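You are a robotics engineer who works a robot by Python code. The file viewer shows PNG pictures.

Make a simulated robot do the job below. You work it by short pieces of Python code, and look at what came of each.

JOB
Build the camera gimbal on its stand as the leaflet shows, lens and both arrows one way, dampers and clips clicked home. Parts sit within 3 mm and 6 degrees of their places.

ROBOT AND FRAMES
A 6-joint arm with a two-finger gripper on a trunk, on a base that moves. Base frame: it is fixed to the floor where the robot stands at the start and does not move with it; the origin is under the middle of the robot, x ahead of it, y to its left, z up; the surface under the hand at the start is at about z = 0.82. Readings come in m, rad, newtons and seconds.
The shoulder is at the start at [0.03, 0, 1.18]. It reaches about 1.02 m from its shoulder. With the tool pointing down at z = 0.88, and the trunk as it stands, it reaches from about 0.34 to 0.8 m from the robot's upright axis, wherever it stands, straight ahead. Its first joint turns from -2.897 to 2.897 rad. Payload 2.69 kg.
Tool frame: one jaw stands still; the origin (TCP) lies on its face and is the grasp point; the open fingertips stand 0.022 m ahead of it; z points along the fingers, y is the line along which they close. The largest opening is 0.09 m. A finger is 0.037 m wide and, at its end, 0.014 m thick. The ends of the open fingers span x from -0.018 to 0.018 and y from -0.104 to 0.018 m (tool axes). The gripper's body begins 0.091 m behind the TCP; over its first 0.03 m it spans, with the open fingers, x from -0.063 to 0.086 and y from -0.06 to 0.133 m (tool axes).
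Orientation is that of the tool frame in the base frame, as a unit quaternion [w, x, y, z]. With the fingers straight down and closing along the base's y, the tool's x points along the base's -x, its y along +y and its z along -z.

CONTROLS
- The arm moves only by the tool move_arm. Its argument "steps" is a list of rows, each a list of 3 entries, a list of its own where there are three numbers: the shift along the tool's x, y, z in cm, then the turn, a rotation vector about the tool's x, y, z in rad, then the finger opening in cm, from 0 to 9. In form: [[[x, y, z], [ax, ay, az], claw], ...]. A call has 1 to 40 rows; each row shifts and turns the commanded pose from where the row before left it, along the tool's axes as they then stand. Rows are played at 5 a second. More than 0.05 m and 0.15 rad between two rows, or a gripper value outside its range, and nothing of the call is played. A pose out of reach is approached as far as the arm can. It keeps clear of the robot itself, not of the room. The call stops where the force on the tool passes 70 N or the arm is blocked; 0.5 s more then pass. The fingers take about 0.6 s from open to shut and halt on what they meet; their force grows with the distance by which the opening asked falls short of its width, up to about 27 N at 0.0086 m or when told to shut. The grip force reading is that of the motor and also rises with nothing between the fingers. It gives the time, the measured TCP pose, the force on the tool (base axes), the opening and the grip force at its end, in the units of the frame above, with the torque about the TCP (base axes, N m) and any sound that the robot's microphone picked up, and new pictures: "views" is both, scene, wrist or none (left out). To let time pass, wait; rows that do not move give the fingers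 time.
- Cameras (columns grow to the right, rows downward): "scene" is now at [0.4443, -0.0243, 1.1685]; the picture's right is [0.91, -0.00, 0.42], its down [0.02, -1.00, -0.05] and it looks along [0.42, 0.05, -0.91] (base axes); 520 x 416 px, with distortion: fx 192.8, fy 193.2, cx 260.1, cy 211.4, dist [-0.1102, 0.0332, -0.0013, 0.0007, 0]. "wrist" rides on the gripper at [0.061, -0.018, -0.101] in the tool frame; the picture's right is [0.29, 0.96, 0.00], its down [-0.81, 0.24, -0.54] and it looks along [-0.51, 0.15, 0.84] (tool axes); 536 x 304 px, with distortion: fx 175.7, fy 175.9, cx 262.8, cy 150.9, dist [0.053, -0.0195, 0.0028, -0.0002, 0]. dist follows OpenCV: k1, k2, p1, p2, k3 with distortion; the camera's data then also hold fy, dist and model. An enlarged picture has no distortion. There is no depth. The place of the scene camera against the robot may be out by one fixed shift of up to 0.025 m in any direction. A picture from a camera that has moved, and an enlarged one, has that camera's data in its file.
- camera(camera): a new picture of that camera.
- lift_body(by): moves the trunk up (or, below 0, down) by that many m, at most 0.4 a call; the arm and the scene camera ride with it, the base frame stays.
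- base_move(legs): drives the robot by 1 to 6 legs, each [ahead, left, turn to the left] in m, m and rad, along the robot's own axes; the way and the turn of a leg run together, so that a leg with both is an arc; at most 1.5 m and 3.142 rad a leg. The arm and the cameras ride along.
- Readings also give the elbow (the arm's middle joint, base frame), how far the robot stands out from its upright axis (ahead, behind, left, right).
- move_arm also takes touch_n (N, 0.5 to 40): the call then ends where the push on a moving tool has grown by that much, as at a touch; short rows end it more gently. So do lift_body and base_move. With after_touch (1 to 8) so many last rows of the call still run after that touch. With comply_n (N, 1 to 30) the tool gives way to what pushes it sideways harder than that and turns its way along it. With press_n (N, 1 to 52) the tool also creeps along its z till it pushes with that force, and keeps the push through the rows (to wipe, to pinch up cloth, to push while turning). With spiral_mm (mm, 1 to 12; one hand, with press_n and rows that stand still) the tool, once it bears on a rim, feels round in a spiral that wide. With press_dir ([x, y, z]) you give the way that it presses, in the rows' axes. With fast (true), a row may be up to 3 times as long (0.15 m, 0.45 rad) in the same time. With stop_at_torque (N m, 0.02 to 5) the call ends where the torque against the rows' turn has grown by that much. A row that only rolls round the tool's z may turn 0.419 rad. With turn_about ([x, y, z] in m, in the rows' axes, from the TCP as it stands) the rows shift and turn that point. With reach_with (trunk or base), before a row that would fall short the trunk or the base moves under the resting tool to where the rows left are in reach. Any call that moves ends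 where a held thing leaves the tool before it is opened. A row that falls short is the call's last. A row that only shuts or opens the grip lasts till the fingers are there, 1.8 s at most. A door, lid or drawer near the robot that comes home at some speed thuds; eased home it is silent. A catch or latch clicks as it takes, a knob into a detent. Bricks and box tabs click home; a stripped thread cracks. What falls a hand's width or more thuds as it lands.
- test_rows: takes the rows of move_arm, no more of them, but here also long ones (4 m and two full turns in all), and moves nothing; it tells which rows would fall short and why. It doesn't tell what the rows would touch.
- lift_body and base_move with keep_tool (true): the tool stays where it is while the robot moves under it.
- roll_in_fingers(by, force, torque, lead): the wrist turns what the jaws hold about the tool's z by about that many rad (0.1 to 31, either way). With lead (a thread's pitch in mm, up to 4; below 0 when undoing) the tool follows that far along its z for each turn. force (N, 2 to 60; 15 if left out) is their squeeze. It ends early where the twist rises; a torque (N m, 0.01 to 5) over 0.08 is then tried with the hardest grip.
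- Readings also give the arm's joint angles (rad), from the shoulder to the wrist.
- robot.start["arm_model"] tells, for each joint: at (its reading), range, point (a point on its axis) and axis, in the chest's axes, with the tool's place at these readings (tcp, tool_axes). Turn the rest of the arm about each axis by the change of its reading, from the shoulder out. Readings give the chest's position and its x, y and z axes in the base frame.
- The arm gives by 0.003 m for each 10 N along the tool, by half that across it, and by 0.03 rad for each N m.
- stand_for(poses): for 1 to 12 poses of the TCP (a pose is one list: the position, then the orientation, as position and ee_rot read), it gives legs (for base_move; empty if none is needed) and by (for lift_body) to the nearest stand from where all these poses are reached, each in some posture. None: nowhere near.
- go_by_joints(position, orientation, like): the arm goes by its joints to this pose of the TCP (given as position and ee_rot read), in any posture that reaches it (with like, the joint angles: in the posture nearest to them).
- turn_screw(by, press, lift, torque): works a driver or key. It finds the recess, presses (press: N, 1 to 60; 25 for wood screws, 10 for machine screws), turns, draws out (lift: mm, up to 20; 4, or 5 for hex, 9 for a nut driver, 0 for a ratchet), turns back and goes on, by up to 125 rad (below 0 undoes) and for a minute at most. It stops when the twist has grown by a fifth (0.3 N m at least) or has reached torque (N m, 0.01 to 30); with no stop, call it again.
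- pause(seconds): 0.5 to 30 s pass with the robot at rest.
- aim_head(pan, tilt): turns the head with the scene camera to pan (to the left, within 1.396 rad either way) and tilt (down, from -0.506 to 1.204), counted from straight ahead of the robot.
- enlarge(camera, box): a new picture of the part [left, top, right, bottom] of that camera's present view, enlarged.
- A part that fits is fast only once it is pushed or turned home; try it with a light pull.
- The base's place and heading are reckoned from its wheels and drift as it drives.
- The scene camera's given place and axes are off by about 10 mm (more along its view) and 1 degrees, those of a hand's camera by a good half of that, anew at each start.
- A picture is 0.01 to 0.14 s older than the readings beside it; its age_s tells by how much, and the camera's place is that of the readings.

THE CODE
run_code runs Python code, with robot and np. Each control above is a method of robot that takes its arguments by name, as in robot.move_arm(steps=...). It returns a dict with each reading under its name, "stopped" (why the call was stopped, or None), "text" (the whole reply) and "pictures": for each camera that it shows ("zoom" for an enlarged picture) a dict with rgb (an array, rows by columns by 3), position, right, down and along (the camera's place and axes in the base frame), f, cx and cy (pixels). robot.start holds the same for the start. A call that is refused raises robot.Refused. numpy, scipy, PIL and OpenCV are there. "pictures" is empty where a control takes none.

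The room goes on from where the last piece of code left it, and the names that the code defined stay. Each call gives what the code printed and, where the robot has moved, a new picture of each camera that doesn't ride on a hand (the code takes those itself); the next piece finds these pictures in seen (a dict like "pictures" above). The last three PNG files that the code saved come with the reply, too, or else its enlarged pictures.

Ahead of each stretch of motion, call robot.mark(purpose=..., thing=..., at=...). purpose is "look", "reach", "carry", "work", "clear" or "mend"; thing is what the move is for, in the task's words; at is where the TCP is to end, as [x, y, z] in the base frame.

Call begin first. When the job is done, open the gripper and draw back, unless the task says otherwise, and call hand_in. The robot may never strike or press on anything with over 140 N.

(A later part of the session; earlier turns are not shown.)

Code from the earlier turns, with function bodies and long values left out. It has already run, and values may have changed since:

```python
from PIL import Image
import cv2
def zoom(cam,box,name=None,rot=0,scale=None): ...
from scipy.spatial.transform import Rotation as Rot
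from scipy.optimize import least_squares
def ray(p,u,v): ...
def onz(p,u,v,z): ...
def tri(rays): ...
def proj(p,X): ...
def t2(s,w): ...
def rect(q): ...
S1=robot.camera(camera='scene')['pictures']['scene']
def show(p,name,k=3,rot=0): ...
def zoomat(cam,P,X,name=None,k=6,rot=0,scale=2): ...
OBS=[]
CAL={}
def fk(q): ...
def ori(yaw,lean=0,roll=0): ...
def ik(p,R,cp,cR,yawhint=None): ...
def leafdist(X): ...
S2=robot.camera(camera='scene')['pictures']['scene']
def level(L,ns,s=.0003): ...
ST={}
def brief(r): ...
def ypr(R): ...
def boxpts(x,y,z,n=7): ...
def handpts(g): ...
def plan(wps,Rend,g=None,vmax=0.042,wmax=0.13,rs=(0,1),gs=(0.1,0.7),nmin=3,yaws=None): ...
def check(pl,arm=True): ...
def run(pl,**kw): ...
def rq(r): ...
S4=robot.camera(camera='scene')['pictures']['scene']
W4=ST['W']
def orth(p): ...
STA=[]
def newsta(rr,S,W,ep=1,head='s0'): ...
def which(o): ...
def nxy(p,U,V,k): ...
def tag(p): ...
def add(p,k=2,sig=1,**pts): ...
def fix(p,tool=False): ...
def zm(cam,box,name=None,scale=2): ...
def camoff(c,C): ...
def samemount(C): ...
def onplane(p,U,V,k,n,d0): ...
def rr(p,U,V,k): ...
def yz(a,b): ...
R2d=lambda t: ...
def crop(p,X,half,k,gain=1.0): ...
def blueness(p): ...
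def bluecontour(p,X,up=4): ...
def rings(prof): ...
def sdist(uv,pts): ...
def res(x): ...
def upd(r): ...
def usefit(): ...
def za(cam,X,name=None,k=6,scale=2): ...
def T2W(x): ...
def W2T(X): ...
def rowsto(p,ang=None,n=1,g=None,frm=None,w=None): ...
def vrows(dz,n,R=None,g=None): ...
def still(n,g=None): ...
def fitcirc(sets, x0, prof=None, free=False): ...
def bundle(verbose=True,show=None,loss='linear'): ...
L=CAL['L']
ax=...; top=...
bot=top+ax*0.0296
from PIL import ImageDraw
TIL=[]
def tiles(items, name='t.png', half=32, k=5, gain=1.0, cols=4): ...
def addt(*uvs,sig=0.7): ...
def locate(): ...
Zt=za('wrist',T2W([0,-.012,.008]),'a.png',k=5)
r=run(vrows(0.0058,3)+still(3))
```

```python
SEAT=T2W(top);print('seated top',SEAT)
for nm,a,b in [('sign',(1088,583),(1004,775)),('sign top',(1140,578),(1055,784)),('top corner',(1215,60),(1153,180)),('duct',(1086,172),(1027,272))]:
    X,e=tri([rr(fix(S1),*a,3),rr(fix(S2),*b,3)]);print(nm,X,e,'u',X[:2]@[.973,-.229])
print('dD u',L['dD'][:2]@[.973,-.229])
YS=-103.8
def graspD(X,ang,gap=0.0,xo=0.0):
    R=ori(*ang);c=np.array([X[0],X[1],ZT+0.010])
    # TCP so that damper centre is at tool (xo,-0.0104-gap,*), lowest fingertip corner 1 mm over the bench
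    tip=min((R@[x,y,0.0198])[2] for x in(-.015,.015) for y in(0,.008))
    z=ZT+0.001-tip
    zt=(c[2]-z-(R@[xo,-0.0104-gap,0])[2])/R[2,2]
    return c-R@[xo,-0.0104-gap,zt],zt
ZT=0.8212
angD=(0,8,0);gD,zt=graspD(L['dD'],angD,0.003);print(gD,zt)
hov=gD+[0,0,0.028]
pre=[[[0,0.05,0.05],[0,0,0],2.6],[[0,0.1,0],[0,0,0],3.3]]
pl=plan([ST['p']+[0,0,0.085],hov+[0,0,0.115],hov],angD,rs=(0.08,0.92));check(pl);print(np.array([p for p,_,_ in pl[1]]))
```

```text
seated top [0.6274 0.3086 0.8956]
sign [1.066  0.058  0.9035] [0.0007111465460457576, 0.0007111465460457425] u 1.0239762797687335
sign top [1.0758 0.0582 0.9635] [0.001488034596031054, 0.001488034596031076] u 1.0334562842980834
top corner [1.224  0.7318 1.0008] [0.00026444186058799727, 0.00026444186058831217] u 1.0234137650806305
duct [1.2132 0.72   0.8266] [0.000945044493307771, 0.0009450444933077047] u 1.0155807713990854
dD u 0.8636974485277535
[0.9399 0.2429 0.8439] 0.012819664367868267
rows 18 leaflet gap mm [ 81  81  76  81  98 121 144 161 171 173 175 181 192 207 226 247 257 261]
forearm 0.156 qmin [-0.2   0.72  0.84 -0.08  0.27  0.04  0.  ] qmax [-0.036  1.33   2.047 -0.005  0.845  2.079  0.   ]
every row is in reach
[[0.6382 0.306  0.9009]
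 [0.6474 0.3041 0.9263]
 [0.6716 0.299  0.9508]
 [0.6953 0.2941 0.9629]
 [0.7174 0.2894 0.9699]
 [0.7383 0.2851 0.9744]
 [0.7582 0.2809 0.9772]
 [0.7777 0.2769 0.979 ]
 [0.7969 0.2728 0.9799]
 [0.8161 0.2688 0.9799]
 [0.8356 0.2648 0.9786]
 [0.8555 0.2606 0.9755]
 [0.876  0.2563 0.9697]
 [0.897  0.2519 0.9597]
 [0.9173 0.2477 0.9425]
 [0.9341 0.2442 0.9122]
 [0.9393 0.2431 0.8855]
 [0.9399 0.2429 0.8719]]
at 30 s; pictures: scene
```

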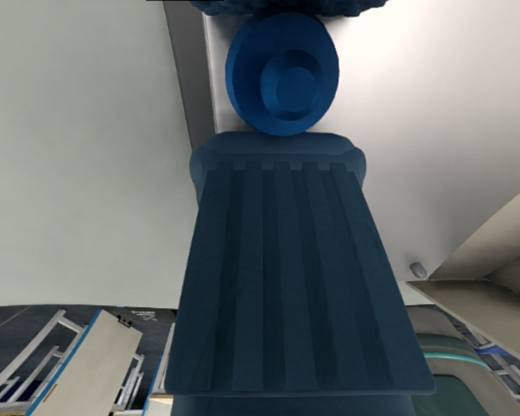

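```python
robot.mark(purpose='clear',thing='first damper',at=ST['p'].tolist())
r=run([[[0,0.03,0.05],[0,0,0],2.6],[[0,0.1,0],[0,0,0],3.3]])
robot.mark(purpose='reach',thing='second damper',at=gD.tolist())
pl=plan([ST['p']+[0,0,0.095],hov+[0,0,0.115],hov],angD,rs=(0.08,0.92));r=run(pl)
print('ahead of damper',r['stands out'][0]+0.1416-L['dD'][0])
Za={};Za['w']=za('wrist',L['dD']-[0,0,.008],None,k=6);Za['s']=za('scene',L['dD']-[0,0,.005],None,k=3.5)
def pair(Z,name='a.png',k=2,gain=1.7):
    o=Image.new('RGB',((Z['w']['rgb'].shape[1]+Z['s']['rgb'].shape[1])*k//1,417*k))
    for key,x in(('w',0),('s',536*k)):
        a=Image.fromarray(np.clip(Z[key]['rgb']*gain,0,255).astype(np.uint8));o.paste(a.resize((a.width*k,a.height*k),Image.LANCZOS),(x,0))
    o.save(name)
DB=[(8,29.6),(10.05,23),(10.05,16.3),(8,9.55)];DN=[(4,9.55),(4,2.9),(2.2,0)]
def dmodel(top,a):
    R=Rot.align_vectors([a],[[0,0,1]])[0].as_matrix()
    return top+rings(DB)/1000@R.T,top+rings(DN)/1000@R.T
def finddamper(Z,X):
    a=ST['R'].T@[0,0,-1.];cs={k:bluecontour(p,X-[0,0,.012],2) for k,p in Z.items()};Ps={k:fix(p,True) for k,p in Z.items()}
    def res(x):
        b,n=dmodel(x/1000,a);return np.concatenate([np.minimum(sdist(proj(Ps[k],b),cs[k]),sdist(proj(Ps[k],n),cs[k])) for k in Z])
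    f=least_squares(res,W2T(X)*1000,loss='soft_l1',f_scale=0.5);f=least_squares(res,f.x,loss='cauchy',f_scale=0.7)
    print('top in tool',f.x.round(2),'pred',(W2T(X)*1000).round(2),'med res',np.median(np.abs(f.fun)).round(2));return f.x/1000
td=finddamper(Za,L['dD']);pair(Za,k=1)
```

```text
time: 30.9 | position: [0.638, 0.3057, 0.8881] | ee_rot: [0.019, 0.785, 0.619, 0.012] | force: [1.2, 0.9, 1.3] | torque: [0.03, -0.04, 0.02] | gripper_width: 0.0327 | grip_force: 0.2 | joint angles: [-0.201, 0.815, 0.0, 2.056, -0.101, 0.232, 2.103] | joints allow a turn about the tool's z of: [0.873, -5.061]
TCP [0.6374 0.3054 0.8876] [-103.49    0.29   -2.5 ]
time: 35.0 | position: [0.9411, 0.2431, 0.8726] | ee_rot: [0.069, -0.003, 0.998, 0.001] | force: [-0.8, -0.3, 0.1] | torque: [0.01, -0.02, 0.0] | gripper_width: 0.0327 | grip_force: 0.0 | joint angles: [-0.037, 1.311, 0.0, 0.873, -0.003, 0.815, 0.03] | joints allow a turn about the tool's z of: [2.967, -2.967]
TCP [0.9414 0.2432 0.8721] [ 0.35  7.9  -0.1 ]
ahead of damper 0.0329106805919116
top in tool [  0.02 -14.38  21.62] pred [  2.71 -13.67  21.08] med res 0.89
at 35 s; pictures: scene, a.png
```

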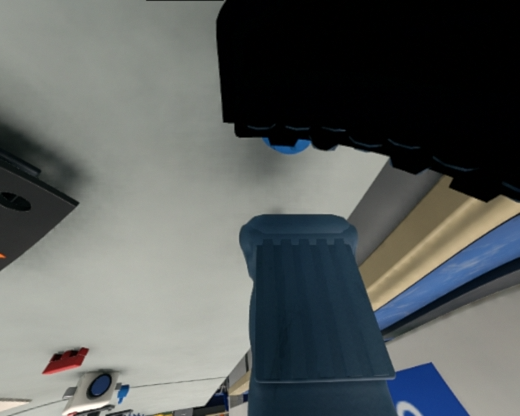

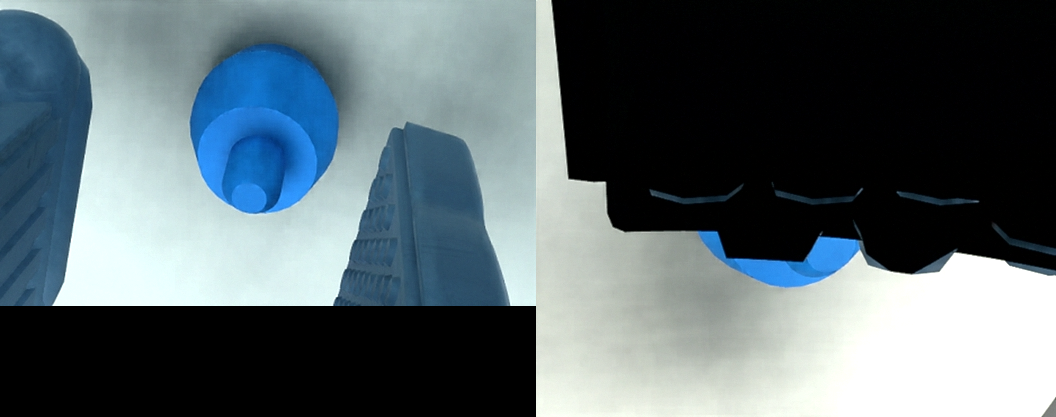

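```python
def finddamper(Z,X,zs=0.0007):
    a=ST['R'].T@[0,0,-1.];cs={k:bluecontour(p,X-[0,0,.012],2) for k,p in Z.items()};Ps={k:fix(p,True) for k,p in Z.items()}
    def res(x):
        b,n=dmodel(x/1000,a);return np.concatenate([np.minimum(sdist(proj(Ps[k],b),cs[k]),sdist(proj(Ps[k],n),cs[k]))*0.2 for k in Z]+[[(T2W(x/1000)[2]-X[2])/zs]])
    f=least_squares(res,W2T(X)*1000)
    print('top in tool',f.x.round(2),'pred',(W2T(X)*1000).round(2),'med res px',(np.median(np.abs(f.fun))*5).round(2));return f.x/1000
finddamper({'w':Za['w']},L['dD'],0.1)
td=finddamper({'w':Za['w']},L['dD'])
print(W2T(onplane(fix(Za['w']),252,198,1,[0,0,1],L['dD'][2]))*1000)
XD=T2W(td)
for ln in (2,3,4):
    angD=(0,ln,0);gD,zt=graspD(XD,angD,0.0012);print(gD,zt)
    print(ik(gD,ori(*angD),np.array(ST['r']['chest position']),np.array(ST['r']['chest axes']).T)[:2],robot.test_rows(steps=rowsto(gD,angD,4))['text'])
print(ST['r']['stands out'])
```

```text
top in tool [  0.05 -14.4   21.47] pred [  2.71 -13.67  21.08] med res px 0.46
top in tool [  0.06 -14.4   21.46] pred [  2.71 -13.67  21.08] med res px 0.46
[  0.1526 -13.9998  21.4313]
[0.944  0.2404 0.8425] 0.011318325643686766
(array([-0.0306,  1.5124,  0.    ,  0.5159, -0.0004,  1.0756,  0.0287]), np.float64(2.375576822579617e-10)) every row is in reach
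[0.9438 0.2404 0.8428] 0.011573765575264312
(array([-0.0308,  1.4828,  0.    ,  0.5797, -0.001 ,  1.024 ,  0.0292]), np.float64(3.230704173757443e-08)) every row is in reach
[0.9435 0.2404 0.843 ] 0.011826925096422074
(array([-0.0309,  1.4578,  0.    ,  0.6341, -0.0017,  0.9771,  0.0297]), np.float64(6.801172594340604e-10)) every row is in reach
[0.833, 0.27, 0.27, 0.27]
at 35 s; pictures: scene
```

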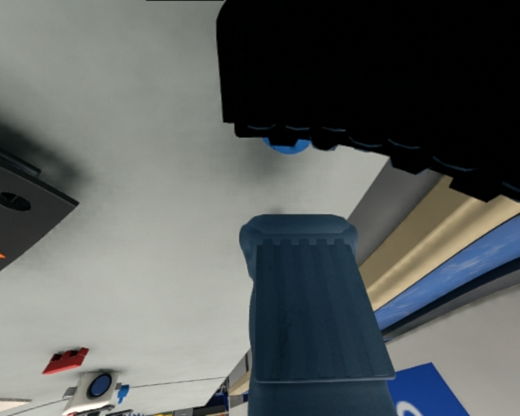

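```python
angD=(0,4,0);gD,zt=graspD(XD,angD,0.0016)
r=run(rowsto(gD,angD,w=[3,3,3,2,1,0.5]),touch_n=3);print(r['stands out'][0]+0.1416-ST['p'][0])
Za={'w':za('wrist',XD-[0,0,.008],'a.png',k=5,scale=1.5)};td=finddamper(Za,XD)
print('band centre',(td+ST['R'].T@[0,0,-.0196])*1000)
```

```text
time: 37.5 | position: [0.9421, 0.2432, 0.8432] | ee_rot: [0.037, 0.001, 0.999, 0.0] | force: [0.0, 0.1, 0.4] | torque: [-0.01, 0.01, -0.03] | gripper_width: 0.0327 | grip_force: 0.0 | joint angles: [-0.035, 1.431, 0.0, 0.688, -0.002, 0.944, 0.037] | joints allow a turn about the tool's z of: [2.967, -2.967]
TCP [0.9422 0.2427 0.8429] [-0.13  4.23 -0.01]
0.0384387848463934
top in tool [ -4.12 -13.24  -5.77] pred [ -2.82 -13.82  -7.73] med res px 2.04
band centre [ -2.6715 -13.2452  13.7749]
at 38 s; pictures: scene, a.png
```

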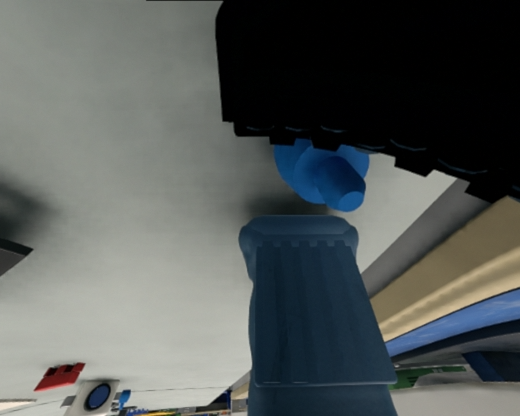

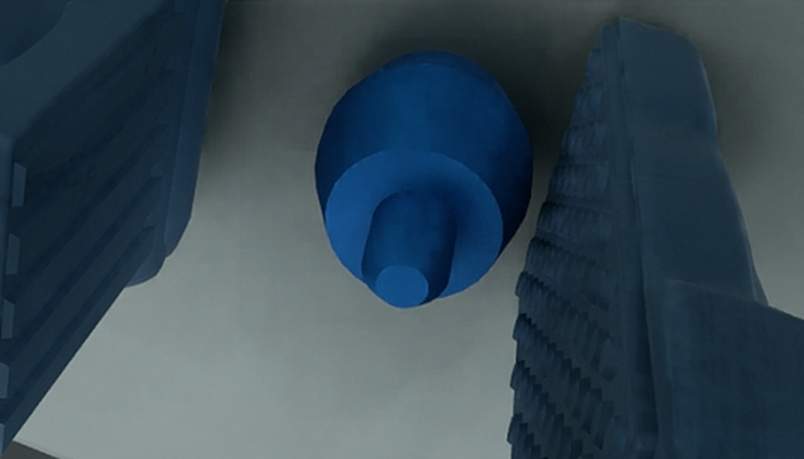

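```python
def bluecontour(p,X,up=4):
    a=cv2.resize(p['rgb'],None,fx=up,fy=up,interpolation=cv2.INTER_CUBIC).astype(float)
    m=((a[...,2]-a[...,0])/(a.sum(-1)/3+6)>0.85)&(a[...,2]-a[...,0]>14)
    cs,_=cv2.findContours(m.astype(np.uint8),cv2.RETR_EXTERNAL,cv2.CHAIN_APPROX_NONE)
    u=proj(fix(p),X)[0]*up;c=max(cs,key=lambda c:cv2.pointPolygonTest(c,(float(u[0]),float(u[1])),True))[:,0]
    return ((c+.5)/up-.5)[::max(1,len(c)//120)]
td=finddamper(Za,XD);bc=td+ST['R'].T@[0,0,-.0196];print(bc)
def closeD(bc,dz=0):
    dy=float(np.clip((bc[1]+0.0110)*100,-0.4,0));dx=float(np.clip(bc[0]*70,-0.25,0.25))
    return run([[[dx,dy*.6,dz],[0,0,0],2.9],[[0,dy*.4,0],[0,0,0],2.6],[[0,0,0],[0,0,0],2.2],[[0,0,0],[0,0,0],1.8],[[0,0,0],[0,0,0],0]])
r=closeD(bc)
def inhand(name='a.png',gain=2.0):
    p=za('wrist',T2W([0,-.011,.012]),None,k=5)
    Image.fromarray(np.clip(p['rgb']*gain,0,255).astype(np.uint8)).resize((1072,612),Image.LANCZOS).save(name);return p
Zb=inhand()
```

```text
top in tool [ -3.02 -12.86  -7.57] pred [ -2.82 -13.82  -7.73] med res px 0.4
[-0.0016 -0.0129  0.012 ]
time: 39.1 | position: [0.9429, 0.2408, 0.8437] | ee_rot: [0.034, 0.002, 0.999, 0.0] | force: [-0.4, 0.1, 0.0] | mean force: [-0.33, 0.02, 0.37] | torque: [0.03, 0.02, 0.01] | gripper_width: 0.0188 | grip_force: 27.0 | joint angles: [-0.033, 1.445, 0.0, 0.658, -0.003, 0.967, 0.035] | joints allow a turn about the tool's z of: [2.967, -2.967]
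TCP [0.9431 0.2411 0.8435] [-0.16  3.88 -0.03]
at 39 s; pictures: scene, a.png
```

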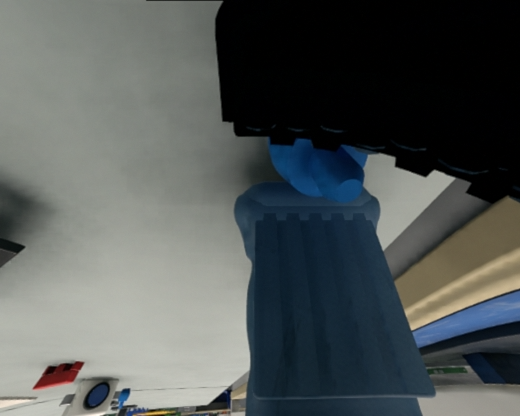

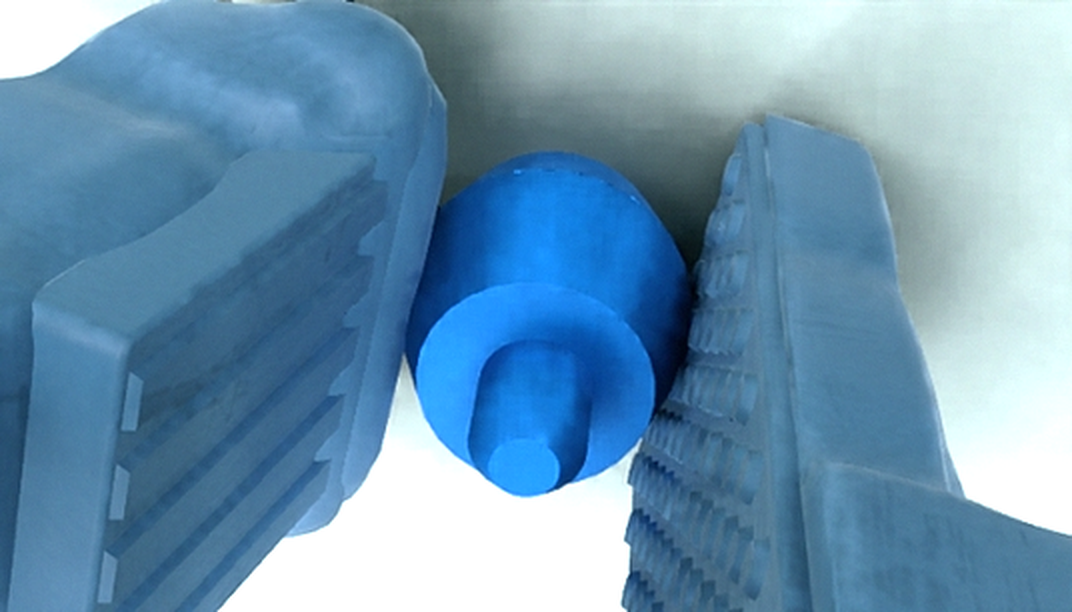

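```python
w=fix(Zb,True)
top,ax=fitcirc([(w,2,0,[(488,465),(560,468),(524,437),(525,496)]),(w,2,1,[(416,380),(655,392),(530,282),(598,474),(462,457)])],[-2,-11,-8,0.07,0])
def handpts(g):
    return np.r_[boxpts((-.046,.086),(-.066,.133),(-.075,-.16),11),boxpts((-.056,.056),(-.056,.056),(-.16,-.27)),boxpts((-.018,.018),(-g/100-.018,.018),(.022,-.02),3),boxpts((-.03,.03),(-max(g/100+.014,.066),.04),(-.02,-.075),3)]
print(ST['R'].T@[0,0,-1])
ax=np.array([0.07,-0.02,1]);ax/=np.linalg.norm(ax);bot=top+ax*0.0296
ang=(YS,4,-1.2);pin=L['pFR']
tgt=pin-ori(*ang)@bot+[0,0,0.024]
pl=plan([ST['p']+[0,0,0.14],[0.62,0.33,0.985],tgt+[0.003,0.012,0.06],tgt],ang,rs=(0.1,0.75));m=check(pl)
if m>0.02:
    robot.mark(purpose='carry',thing='second damper',at=(tgt-[0,0,0.031]).tolist())
    r=run(pl)
    Zc={};Zc['w']=inhand();Zc['s']=za('scene',T2W([0,-.012,0]),None,k=2.2)
    Image.fromarray(np.clip(Zc['s']['rgb']*2.,0,255).astype(np.uint8)).resize((1040,834),Image.LANCZOS).save('b.png')
    tiles([('wrist','pFR'),('wrist','pFL'),('wrist','pBR'),('wrist',('d1',SEAT))],half=40,k=4)
```

```text
top [ -1.44 -10.11  -8.32] axis deg [ 4.  -0.2] [] rms 0.064
[ 0.0676 -0.0005  0.9977]
rows 21 leaflet gap mm [276 266 244 221 202 187 178 174 174 168 154 134 117 107 104 107  99  70  41  29  24]
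forearm 0.124 qmin [-0.24  0.54  0.63 -0.46  0.16  0.03  0.  ] qmax [-0.033  1.443  2.329 -0.001  1.003  2.395  0.   ]
every row is in reach
time: 43.8 | position: [0.5445, 0.2507, 0.9163] | ee_rot: [0.028, 0.786, 0.617, -0.021] | force: [-0.2, 0.0, 0.6] | torque: [0.0, -0.01, -0.02] | gripper_width: 0.0188 | grip_force: 26.6 | joint angles: [-0.133, 0.67, 0.0, 2.34, -0.478, 0.152, 2.416] | joints allow a turn about the tool's z of: [0.524, -5.411]
TCP [0.5444 0.2504 0.9166] [-103.79    3.81   -1.08]
pFR (165, 162); pFL (483, 158); pBR (802, 163); d1 (1123, 164);
at 44 s; pictures: scene, a.png, b.png, t.png
```

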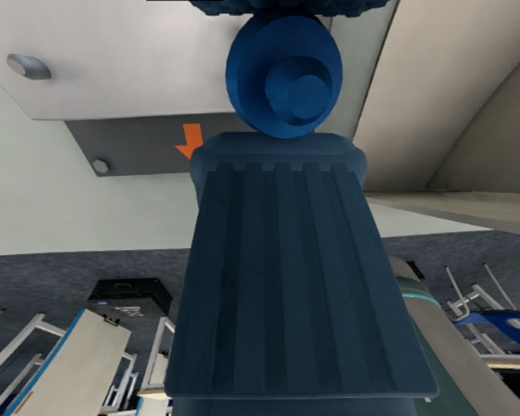

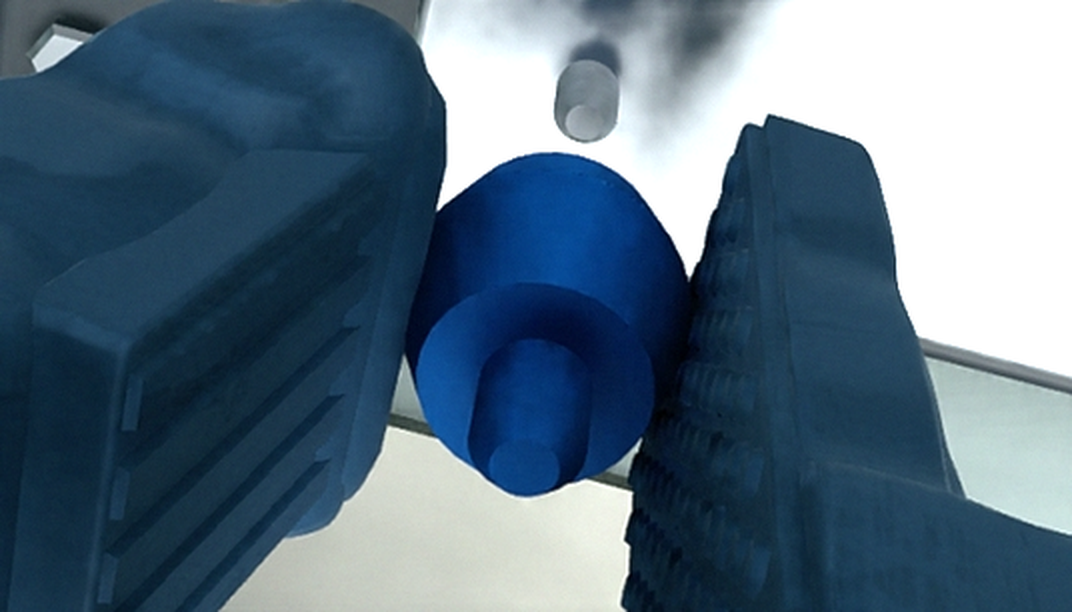

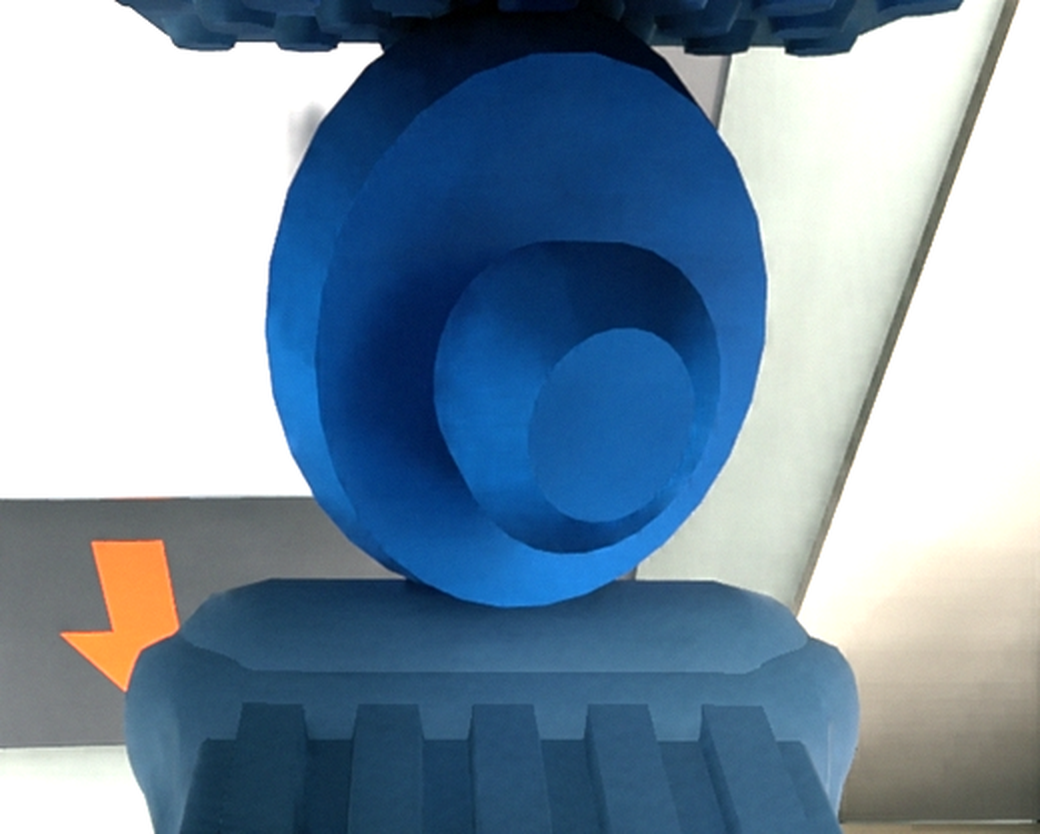

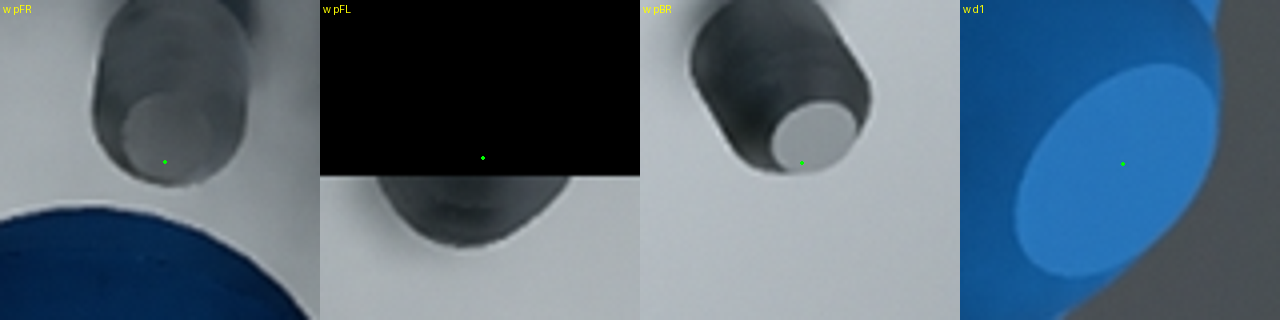

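```python
addt((168,136),(815,137),(1116,170))
add(ST['S'],1,1.0,pFL=(15.5,63.5),boltFL=(100,167))
w,s=fix(Zc['w'],True),fix(Zc['s'],True)
top,ax=fitcirc([(w,2,0,[(488,465),(560,468),(524,437),(525,496)]),(w,2,1,[(416,380),(655,392),(530,282),(598,474),(462,457)]),(s,2,0,[(528,440),(695,408),(626,327),(597,522)]),(s,2,1,[(316,360),(767,300),(570,52),(512,607)])],[-2,-11,-8,0.07,0])
bot=top+ax*0.0296;locate()
print('pin - bottom (world mm)',(pin-T2W(bot))*1000,'axis',ST['R']@ax)
print('d1',onplane(fix(TIL[3][0]),(1116-960+.5)/4-.5+TIL[3][2],(170+.5)/4-.5+TIL[3][3],1,[0,0,1],L['plBL'][2]+0.0296)-L['pBL'])
```

```text
top [ -1.42 -10.15  -8.4 ] axis deg [ 4.  -0.5] [] rms 0.082
corr [-0.4 -1.1 -0.1 -3.2  1.4 -0.8] res [ 1.3 -0.3 -0.6  0.6 -0.2  2.2 -0.2 -0.5] sd [0.09 0.14 0.13 1.63 2.11 0.73]
TCP fit [0.544  0.2493 0.9165] [-103.75    3.73   -1.26]
pin - bottom (world mm) [  1.2438   0.6548 -22.6318] axis [ 0.0147  0.0013 -0.9999]
d1 [0.0001 0.0004 0.023 ]
at 44 s; pictures: none, as the robot has not moved
```

```python
from scipy.ndimage import map_coordinates,gaussian_filter
def findcircle(p,X,rad,rng=22,sign=1):
    P=fix(p);c=proj(P,X)[0];e=proj(P,X+rings([(rad,0)]));tn=np.roll(e,-1,0)-np.roll(e,1,0);n=np.c_[tn[:,1],-tn[:,0]];n/=np.linalg.norm(n,axis=1)[:,None];n*=np.sign(((e-c)*n).sum(1))[:,None]
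    g=gaussian_filter(p['rgb'].astype(float),(0.7,0.7,0))
    def score(O):
        a=(e-n)[None]+O[:,None];b=(e+n)[None]+O[:,None]
        d=np.stack([map_coordinates(g[...,k],[a[...,1],a[...,0]],order=1,mode='nearest')-map_coordinates(g[...,k],[b[...,1],b[...,0]],order=1,mode='nearest') for k in range(3)],-1)
        return np.log(1.5+np.linalg.norm(d,axis=-1)).mean(1)
    O=np.stack(np.meshgrid(*[np.arange(-rng,rng+.1,1.)]*2),-1).reshape(-1,2);o=O[score(O).argmax()]
    O=o+np.stack(np.meshgrid(*[np.arange(-1,1.01,.2)]*2),-1).reshape(-1,2);sc=score(O);o=O[sc.argmax()]
    return c+o,e+o,sc.max()
def autoloc(names,name='t.png'):
    ims=[]
    for nm in names:
        X=CAL['L'][nm];u=proj(fix(ST['W']),X)[0]
        if not(6<u[0]<530 and 6<u[1]<290): continue
        p=za('wrist',X,None,k=6);c,e,sc=findcircle(p,X,0.0018 if nm[0]=='p' else 0.0022);print(nm,round(sc,2),end=' ')
        if sc>2.3: add(p,1,0.8,**{nm:tuple(c)})
        im,l,t=crop(p,X,50,2,1.3);d=ImageDraw.Draw(im)
        for q in (e[::3]-[l,t]+.5)*2-.5: d.point(tuple(q),fill=(255,0,0))
        ims.append(im)
    o=Image.new('RGB',(200*len(ims),200))
    for i,im in enumerate(ims):o.paste(im,(200*i,0))
    o.save(name);locate()
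L['d1']=L['pBL']+[0.0001,0.0004,0.023]
r=run(rowsto(pin-ST['R']@bot+[0,0,0.002],None,w=[2,3,2,1]))
autoloc(['pBR','d1','pFL'])
e=pin-T2W(bot);print('pin - bottom',e*1000)
def pressD(e,label):
    robot.mark(purpose='work',thing=label,at=(ST['p']+e-[0,0,0.0067]).tolist())
    r=run(rowsto(ST['p']+[e[0],e[1],e[2]+0.0003],None,1)+vrows(-0.0115,9),touch_n=16)
    print('bottom over plate mm',(T2W(bot)[2]-L['plBL'][2])*1000)
    if 'snap' in r['text']:
        r=run(vrows(r['force'][2]*0.00036+0.0015,3)+still(3));print('bottom over plate mm',(T2W(bot)[2]-L['plBL'][2])*1000)
    return r
if np.linalg.norm(e[:2])<0.0009: r=pressD(e,'second damper')
```

```text
time: 44.9 | position: [0.5458, 0.2517, 0.8953] | ee_rot: [0.032, 0.787, 0.616, -0.02] | force: [-0.2, 0.4, 0.4] | torque: [-0.03, 0.01, 0.03] | gripper_width: 0.0188 | grip_force: 27.0 | joint angles: [-0.136, 0.73, 0.0, 2.325, -0.7, 0.115, 2.641] | joints allow a turn about the tool's z of: [0.524, -5.76]
TCP [0.5464 0.2509 0.8958] [-103.86    4.02   -1.4 ]
pBR 4.06 d1 3.72 corr [-0.7 -1.3  0.2 -0.2 -0.6  0.3] res [ 0.   0.1 -0.  -0. ] sd [0.11 0.13 0.18 2.38 1.99 1.76]
TCP fit [0.5457 0.2496 0.896 ] [-103.88    4.05   -1.41]
pin - bottom [-0.5287  0.4542 -2.0675]
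time: 47.5 | position: [0.5449, 0.2502, 0.8871] | ee_rot: [0.03, 0.786, 0.617, -0.019] | force: [3.0, 1.1, 4.6] | torque: [0.01, 0.15, -0.02] | gripper_width: 0.0185 | grip_force: 27.3 | joint angles: [-0.136, 0.754, 0.0, 2.32, -0.812, 0.099, 2.754] | joints allow a turn about the tool's z of: [0.349, -5.76] | heard: snap | stopped in row 10: the force on the tool changed by as much as was asked; the commanded pose now lies on the row's line, as far along as the tool got
TCP [0.5451 0.2504 0.8874] [-103.78    3.89   -1.34]
bottom over plate mm 0.11713727458206868
time: 49.5 | position: [0.5463, 0.2508, 0.8888] | ee_rot: [0.03, 0.786, 0.617, -0.019] | force: [-1.0, 0.5, 0.8] | mean force: [-0.5, 0.65, 0.18] | torque: [0.05, -0.01, 0.0] | gripper_width: 0.019 | grip_force: 27.3 | joint angles: [-0.134, 0.749, 0.0, 2.32, -0.785, 0.103, 2.726] | joints allow a turn about the tool's z of: [0.349, -5.76] | heard: pop
TCP [0.5459 0.2508 0.8891] [-103.85    3.89   -1.39]
bottom over plate mm 1.8575301985094272
at 50 s; pictures: scene, t.png
```

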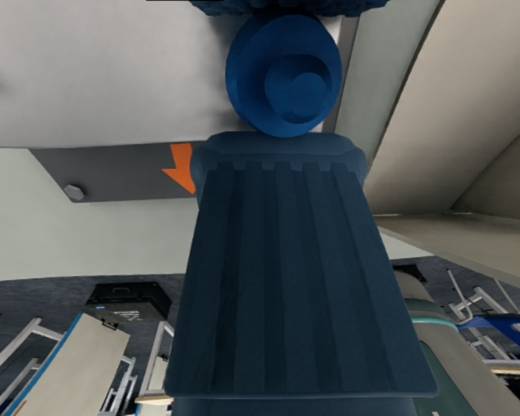

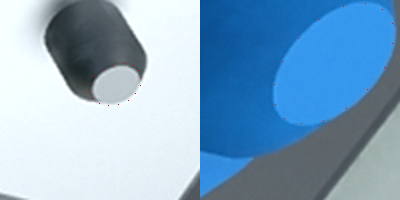

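```python
robot.mark(purpose='mend',thing='second damper',at=(ST['p']-[0,0,0.0018]).tolist())
r=run(vrows(0.0065,2))
autoloc(['pBR','d1'])
e=pin-T2W(bot);print('pin - bottom',e*1000)
p=inhand();c,ee,sc=findcircle(p,T2W(top),0.0022,8);print('in hand shift px',c-proj(fix(p,True),top)[0],sc)
if np.linalg.norm(e[:2])<0.0011:
    robot.mark(purpose='work',thing='second damper',at=(ST['p']+e-[0,0,0.0067]).tolist())
    r=run(rowsto(ST['p']+[e[0],e[1],e[2]+0.0002],None,1)+vrows(-0.0112,9),touch_n=25)
    print('bottom over plate mm',(T2W(bot)[2]-L['plBL'][2])*1000)
    autoloc(['pBR','d1']);print('pin - bottom',(pin-T2W(bot))*1000)
```

```text
time: 50.3 | position: [0.5455, 0.2509, 0.8968] | ee_rot: [0.032, 0.787, 0.616, -0.02] | force: [-0.1, 1.0, 0.3] | torque: [0.02, -0.02, -0.03] | gripper_width: 0.019 | grip_force: 27.2 | joint angles: [-0.134, 0.73, 0.0, 2.325, -0.705, 0.113, 2.646] | joints allow a turn about the tool's z of: [0.524, -5.76]
TCP [0.5458 0.2503 0.8964] [-103.89    3.98   -1.42]
pBR 4.01 d1 3.83 corr [-0.1 -1.  -0.2  0.  -0.3  0.2] res [ 0.  0. -0.  0.] sd [0.11 0.13 0.18 2.38 2.   1.76]
TCP fit [0.5457 0.2493 0.8962] [-103.9     3.99   -1.42]
pin - bottom [-0.5203  0.7069 -2.2989]
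in hand shift px [2.4 0.4] 3.087449486811098
time: 52.7 | position: [0.5457, 0.2511, 0.8867] | ee_rot: [0.031, 0.786, 0.617, -0.02] | force: [4.7, -1.6, 22.6] | torque: [0.04, 0.19, 0.02] | gripper_width: 0.0187 | grip_force: 26.7 | joint angles: [-0.138, 0.756, 0.0, 2.318, -0.833, 0.099, 2.777] | joints allow a turn about the tool's z of: [0.349, -5.934] | heard: snap
TCP [0.5454 0.2511 0.8873] [-103.82    3.96   -1.46]
bottom over plate mm -0.0025600709793183185
pBR 3.89 d1 3.76 corr [-0.4 -1.1  0.1 -0.1 -0.3  0.4] res [ 0.  0. -0.  0.] sd [0.1  0.13 0.18 2.39 1.92 1.82]
TCP fit [0.545  0.25   0.8874] [-103.84    3.97   -1.47]
pin - bottom [0.1572 0.0313 6.5468]
at 53 s; pictures: scene, a.png, t.png
```

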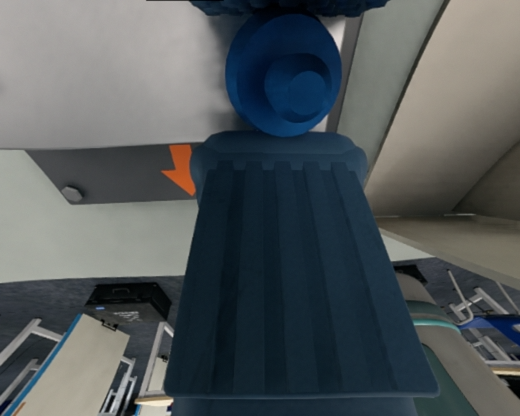

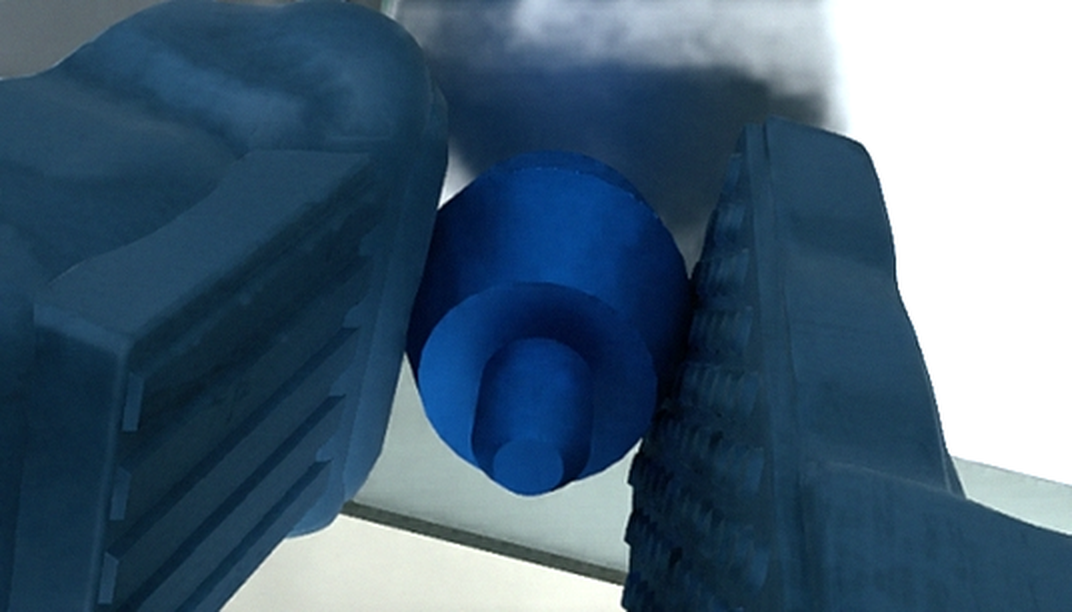

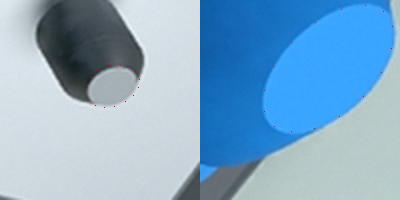

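```python
r=run(vrows(0.0048,3)+still(3))
print('bottom over plate mm',(T2W(bot)[2]-L['plBL'][2])*1000)
angB=(-75,0,0);gB,zt=graspD(L['dB'],angB,0.003);hov=gB+[0,0,0.028];print(L['dB'],gB)
pl=plan([ST['p']+[0,0.002,0.07],[0.60,0.30,0.98],[0.72,0.27,0.98],[0.70,0.0,0.96],hov+[0.01,0.03,0.075],hov],angB,rs=(0.45,0.95));check(pl);print(np.array([p for p,_,_ in pl[1]])[:10])
```

```text
time: 53.9 | position: [0.5458, 0.2511, 0.8867] | ee_rot: [0.031, 0.786, 0.617, -0.02] | force: [1.2, -2.3, -0.1] | mean force: [0.95, -1.79, 0.39] | torque: [-0.02, 0.1, 0.03] | gripper_width: 0.0187 | grip_force: 27.3 | joint angles: [-0.138, 0.754, 0.0, 2.318, -0.799, 0.103, 2.742] | joints allow a turn about the tool's z of: [0.349, -5.76]
TCP [0.5454 0.2507 0.8868] [-103.78    4.01   -1.31]
bottom over plate mm -0.486238490586266
[ 0.6236 -0.3251  0.8503] [ 0.6365 -0.3216  0.842 ]
rows 23 leaflet gap mm [ 25  30  49  76  87  88  72  56  60  68  72  74  76  78  80  81  82  83  85  86  90  98 104]
forearm 0.117 qmin [-0.21  0.57  1.   -0.6   0.13  0.45  0.  ] qmax [0.858 1.258 2.322 0.002 0.881 2.545 0.   ]
every row is in reach
[[0.5456 0.2513 0.9002]
 [0.5484 0.2544 0.9269]
 [0.5629 0.2678 0.9615]
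 [0.5946 0.2878 0.9748]
 [0.6345 0.2898 0.9794]
 [0.6735 0.2796 0.9799]
 [0.699  0.2491 0.9781]
 [0.7091 0.21   0.9754]
 [0.7114 0.1697 0.9725]
 [0.7096 0.1293 0.9696]]
at 54 s; pictures: scene
```

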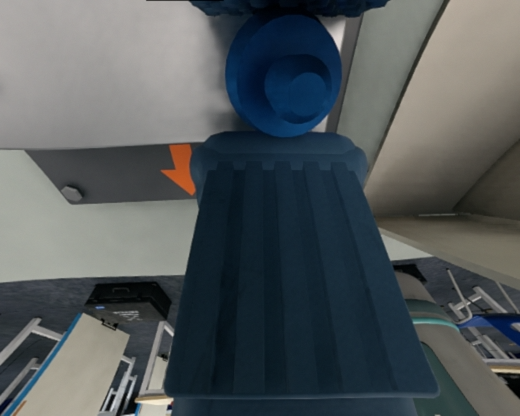

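```python
print('lever end',tri([rr(fix(S4),1197,1010,3),rr(fix(W4),493,712,3),rr(fix(S1),534,1168,3)]))
r=run(vrows(0.0006,1)+still(3))
if 'pop' not in r['text'] and r['mean force'][2]<-0.8:
    angB=(YS,0,0);gB,zt=graspD(L['dB'],angB,0.003);hov=gB+[0,0,0.028]
    robot.mark(purpose='clear',thing='second damper',at=ST['p'].tolist())
    r=run([[[0,0.03,0.02],[0,0,0],2.6],[[0,0.12,0],[0,0,0],3.3]])
    pl=plan([ST['p']+[0,0.002,0.07],[0.60,0.305,0.98],[0.725,0.275,0.98],[0.70,0.0,0.97],hov+[0.01,0.03,0.085],hov],angB,rs=(0.45,0.95));m=check(pl)
    if m>0.02:
        robot.mark(purpose='reach',thing='third damper',at=gB.tolist())
        r=run(pl);print(r['stands out'])
        Za={'w':za('wrist',L['dB']-[0,0,.008],None,k=6),'s':za('scene',L['dB']-[0,0,.005],None,k=3.5)};pair(Za,k=1)
        td=finddamper(Za,L['dB'],0.002)
```

```text
lever end (array([ 0.448 , -0.4374,  0.8894]), [0.001948073532373773, 0.0022445979038309195, 0.0008591941692279264])
time: 54.8 | position: [0.5458, 0.2511, 0.8868] | ee_rot: [0.032, 0.786, 0.617, -0.021] | force: [-1.7, -2.2, -6.2] | mean force: [-1.55, -2.37, -5.41] | torque: [-0.1, 0.0, -0.01] | gripper_width: 0.019 | grip_force: 26.9 | joint angles: [-0.138, 0.754, 0.0, 2.318, -0.805, 0.105, 2.747] | joints allow a turn about the tool's z of: [0.349, -5.76]
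TCP [0.5455 0.2507 0.8868] [-103.78    4.12   -1.33]
time: 56.6 | position: [0.5484, 0.2505, 0.8882] | ee_rot: [0.032, 0.786, 0.617, -0.021] | force: [-0.6, -0.1, -1.0] | torque: [-0.01, 0.0, -0.02] | gripper_width: 0.0324 | grip_force: 0.1 | joint angles: [-0.136, 0.752, 0.0, 2.313, -0.763, 0.108, 2.705] | joints allow a turn about the tool's z of: [0.349, -5.76]
TCP [0.5481 0.2506 0.8883] [-103.82    4.06   -1.39]
rows 23 leaflet gap mm [ 26  32  53  81  93  93  76  60  62  70  76  80  86  92  98 103 107 111 116 119 122 129 133]
forearm 0.117 qmin [-0.22  0.57  0.97 -0.58  0.14  0.94  0.  ] qmax [0.864 1.273 2.316 0.002 0.9   2.518 0.   ]
every row is in reach
time: 62.4 | position: [0.6376, -0.3277, 0.8685] | ee_rot: [0.0, 0.785, 0.619, 0.001] | force: [-0.4, -0.5, 0.2] | torque: [0.01, -0.03, 0.0] | gripper_width: 0.0324 | grip_force: 0.0 | joint angles: [0.866, 1.255, 0.0, 1.002, 0.003, 0.881, 0.937] | joints allow a turn about the tool's z of: [1.92, -3.84]
TCP [ 0.6372 -0.3282  0.8685] [-103.53   -0.15   -0.06]
[0.607, 0.27, 0.27, 0.608]
top in tool [ -0.75 -13.4   17.73] pred [ -0.29 -14.01  18.19] med res px 0.54
at 62 s; pictures: scene, a.png
```

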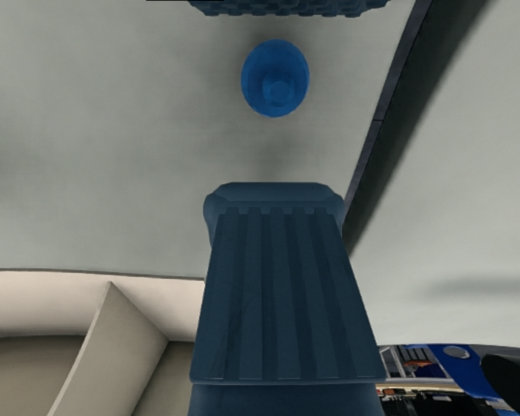

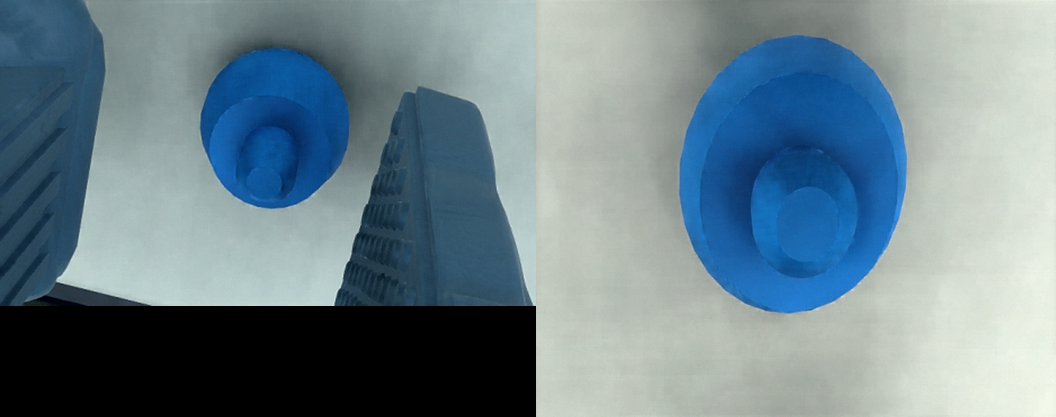

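```python
XD=T2W(td)
r=run(rowsto(T2W(td-[0,-0.0122,-0.0086]),None,w=[3,3,3,2,1,0.5]),touch_n=3)
Za={'w':za('wrist',XD-[0,0,.008],None,k=5),'s':za('scene',XD-[0,0,.008],None,k=2.2)};td=finddamper(Za,XD,0.002)
bc=td+ST['R'].T@[0,0,-.0196];print('band centre',bc*1000)
if abs(bc[0])<0.004 and -0.016<bc[1]<-0.01 and bc[2]<0.013:
    r=closeD(bc,dz=float(np.clip((bc[2]-0.011)*100,-0.07,0.1)))
    Zc={'w':inhand(),'s':za('scene',T2W([0,-.012,0]),None,k=2.2)};pair(Zc,k=1,gain=2.2)
```

```text
time: 64.0 | position: [0.6342, -0.3285, 0.8422] | ee_rot: [0.0, 0.785, 0.619, 0.001] | force: [-0.1, 0.6, -0.4] | torque: [-0.01, 0.01, 0.03] | gripper_width: 0.0324 | grip_force: 0.2 | joint angles: [0.867, 1.304, 0.0, 0.972, 0.003, 0.864, 0.935] | joints allow a turn about the tool's z of: [1.92, -3.84]
TCP [ 0.6349 -0.329   0.8426] [-103.54   -0.17   -0.04]
top in tool [  0.63 -11.99  -7.74] pred [  0.67 -11.32  -8.15] med res px 0.92
band centre [  0.5776 -12.0074  11.8617]
time: 65.2 | position: [0.633, -0.3288, 0.8434] | ee_rot: [-0.002, 0.785, 0.619, 0.0] | force: [-0.6, 0.2, 2.2] | mean force: [0.49, -0.39, 1.68] | torque: [-0.06, 0.02, -0.05] | gripper_width: 0.0187 | grip_force: 26.6 | joint angles: [0.867, 1.307, 0.0, 0.97, 0.002, 0.866, 0.935] | joints allow a turn about the tool's z of: [1.92, -3.84]
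TCP [ 0.634  -0.3287  0.8425] [-103.53   -0.19    0.18]
at 65 s; pictures: scene, a.png
```

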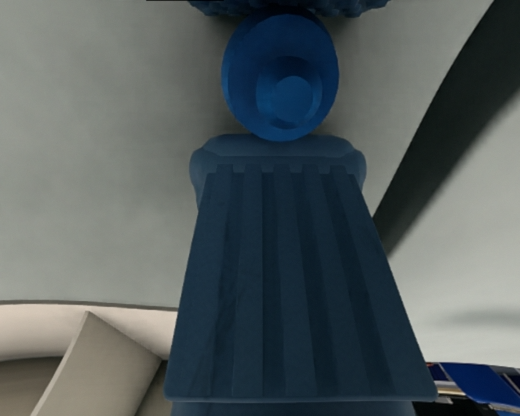

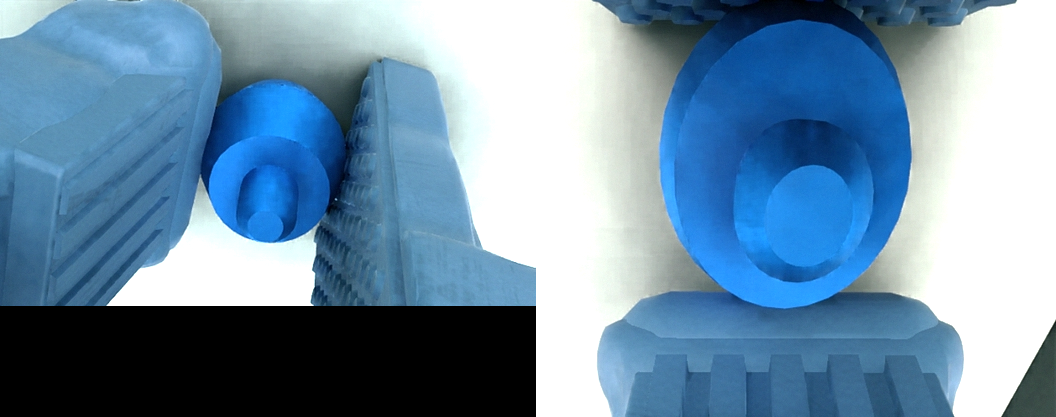

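```python
w,s=fix(Zc['w'],True),fix(Zc['s'],True)
sx=lambda l:[(u-536,v) for u,v in l]
top,ax=fitcirc([(w,1,0,[(248,225),(284,227),(266,211),(266,241)]),(w,1,1,[(209.5,185),(330,192),(267,135.5),(272,242.5)]),(s,1,0,sx([(765.5,221),(853,210),(814,165),(804,267)])),(s,1,1,sx([(675,175),(912,152),(800,19.5),(786,308)]))],[0,-11,-8,0,0])
bot=top+ax*0.0296
ang=(YS,np.degrees(ax[0]),np.degrees(ax[1]));pin=L['pFL'];L['d2']=L['pFR']+[0,0,0.023]
tgt=pin-ori(*ang)@bot+[0,0,0.026]
pl=plan([ST['p']+[0.005,0.015,0.12],[0.70,0.0,0.975],[0.72,0.30,0.985],tgt+[0.003,0,0.06],tgt],ang);m=check(pl)
if m>0.02:
    robot.mark(purpose='carry',thing='third damper',at=(tgt-[0,0,0.033]).tolist())
    r=run(pl);autoloc(['pFL','pBR','d1','d2'])
    print('pin - bottom',(pin-T2W(bot))*1000,ST['R']@ax)
    p=za('wrist',T2W(top),None);c,ee,sc=findcircle(p,T2W(top),0.0022,8);print('in hand shift px',c-proj(fix(p,True),top)[0],sc)
```

```text
top [  0.42 -10.03  -9.66] axis deg [-0.5 -1. ] [] rms 0.099
rows 23 leaflet gap mm [130 126 117 115 112 109 106 102  97  92  86  79  73  67  59  55  70  93 105 101  93  86  86]
forearm 0.123 qmin [-0.26  0.59  0.96 -0.02  0.17  0.94  0.  ] qmax [0.865 1.294 2.258 0.009 0.89  2.086 0.   ]
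every row is in reach
time: 70.8 | position: [0.5653, 0.3244, 0.9168] | ee_rot: [0.004, 0.789, 0.615, 0.01] | force: [-0.1, -0.4, -0.5] | torque: [0.01, -0.01, 0.01] | gripper_width: 0.0187 | grip_force: 27.3 | joint angles: [-0.265, 0.688, 0.0, 2.262, 0.01, 0.168, 2.07] | joints allow a turn about the tool's z of: [0.873, -5.061]
TCP [0.5654 0.3238 0.9168] [-104.13   -0.67   -1.03]
pFL 2.85 pBR 1.33 d1 3.64 d2 4.0 corr [  0.4  -1.5  -1.    2.7 -12.4   3.3] res [ 2.   5.3  1.8 -3.5 -4.4 -1.8] sd [0.11 0.08 0.13 2.24 1.79 1.09]
TCP fit [0.5658 0.3223 0.9158] [-104.33    0.03   -0.88]
pin - bottom [ -2.4894   0.1141 -23.0884] [-0.0046 -0.009  -0.9999]
in hand shift px [-0.2  0.4] 3.1468048254510417
at 71 s; pictures: scene, t.png
```

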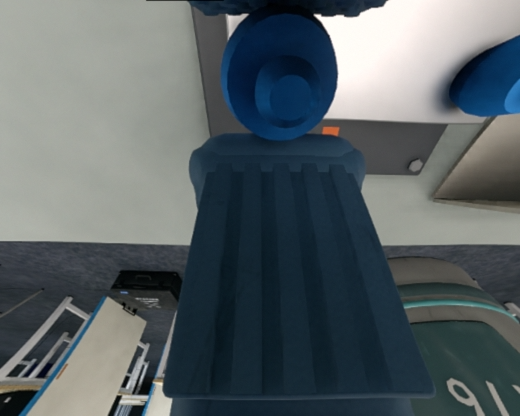

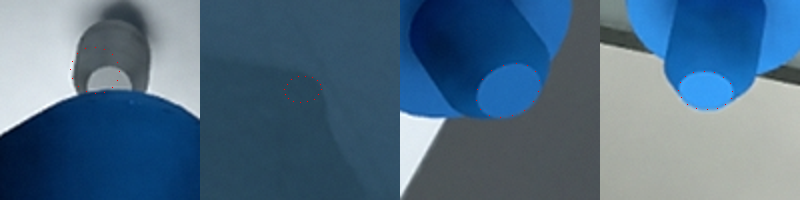

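```python
OBS[:]=[o for o in OBS if not(o['st']==len(STA)-1 and o['n']=='pFL')]
locate()
tiles([('wrist','pFL'),('wrist','boltFL'),('wrist','boltBL'),('wrist','plBL')],half=40,k=4)
```

```text
corr [-0.4 -0.7  0.4  0.9 -1.2 -1.4] res [-0.  -0.1  0.   0.1] sd [0.16 0.1  0.18 2.26 2.26 1.6 ]
TCP fit [0.5649 0.3231 0.9172] [-104.05   -0.6    -0.98]
pFL (164, 165); boltFL (482, 162); boltBL (805, 164); plBL (1124, 164);
at 71 s; pictures: t.png
```

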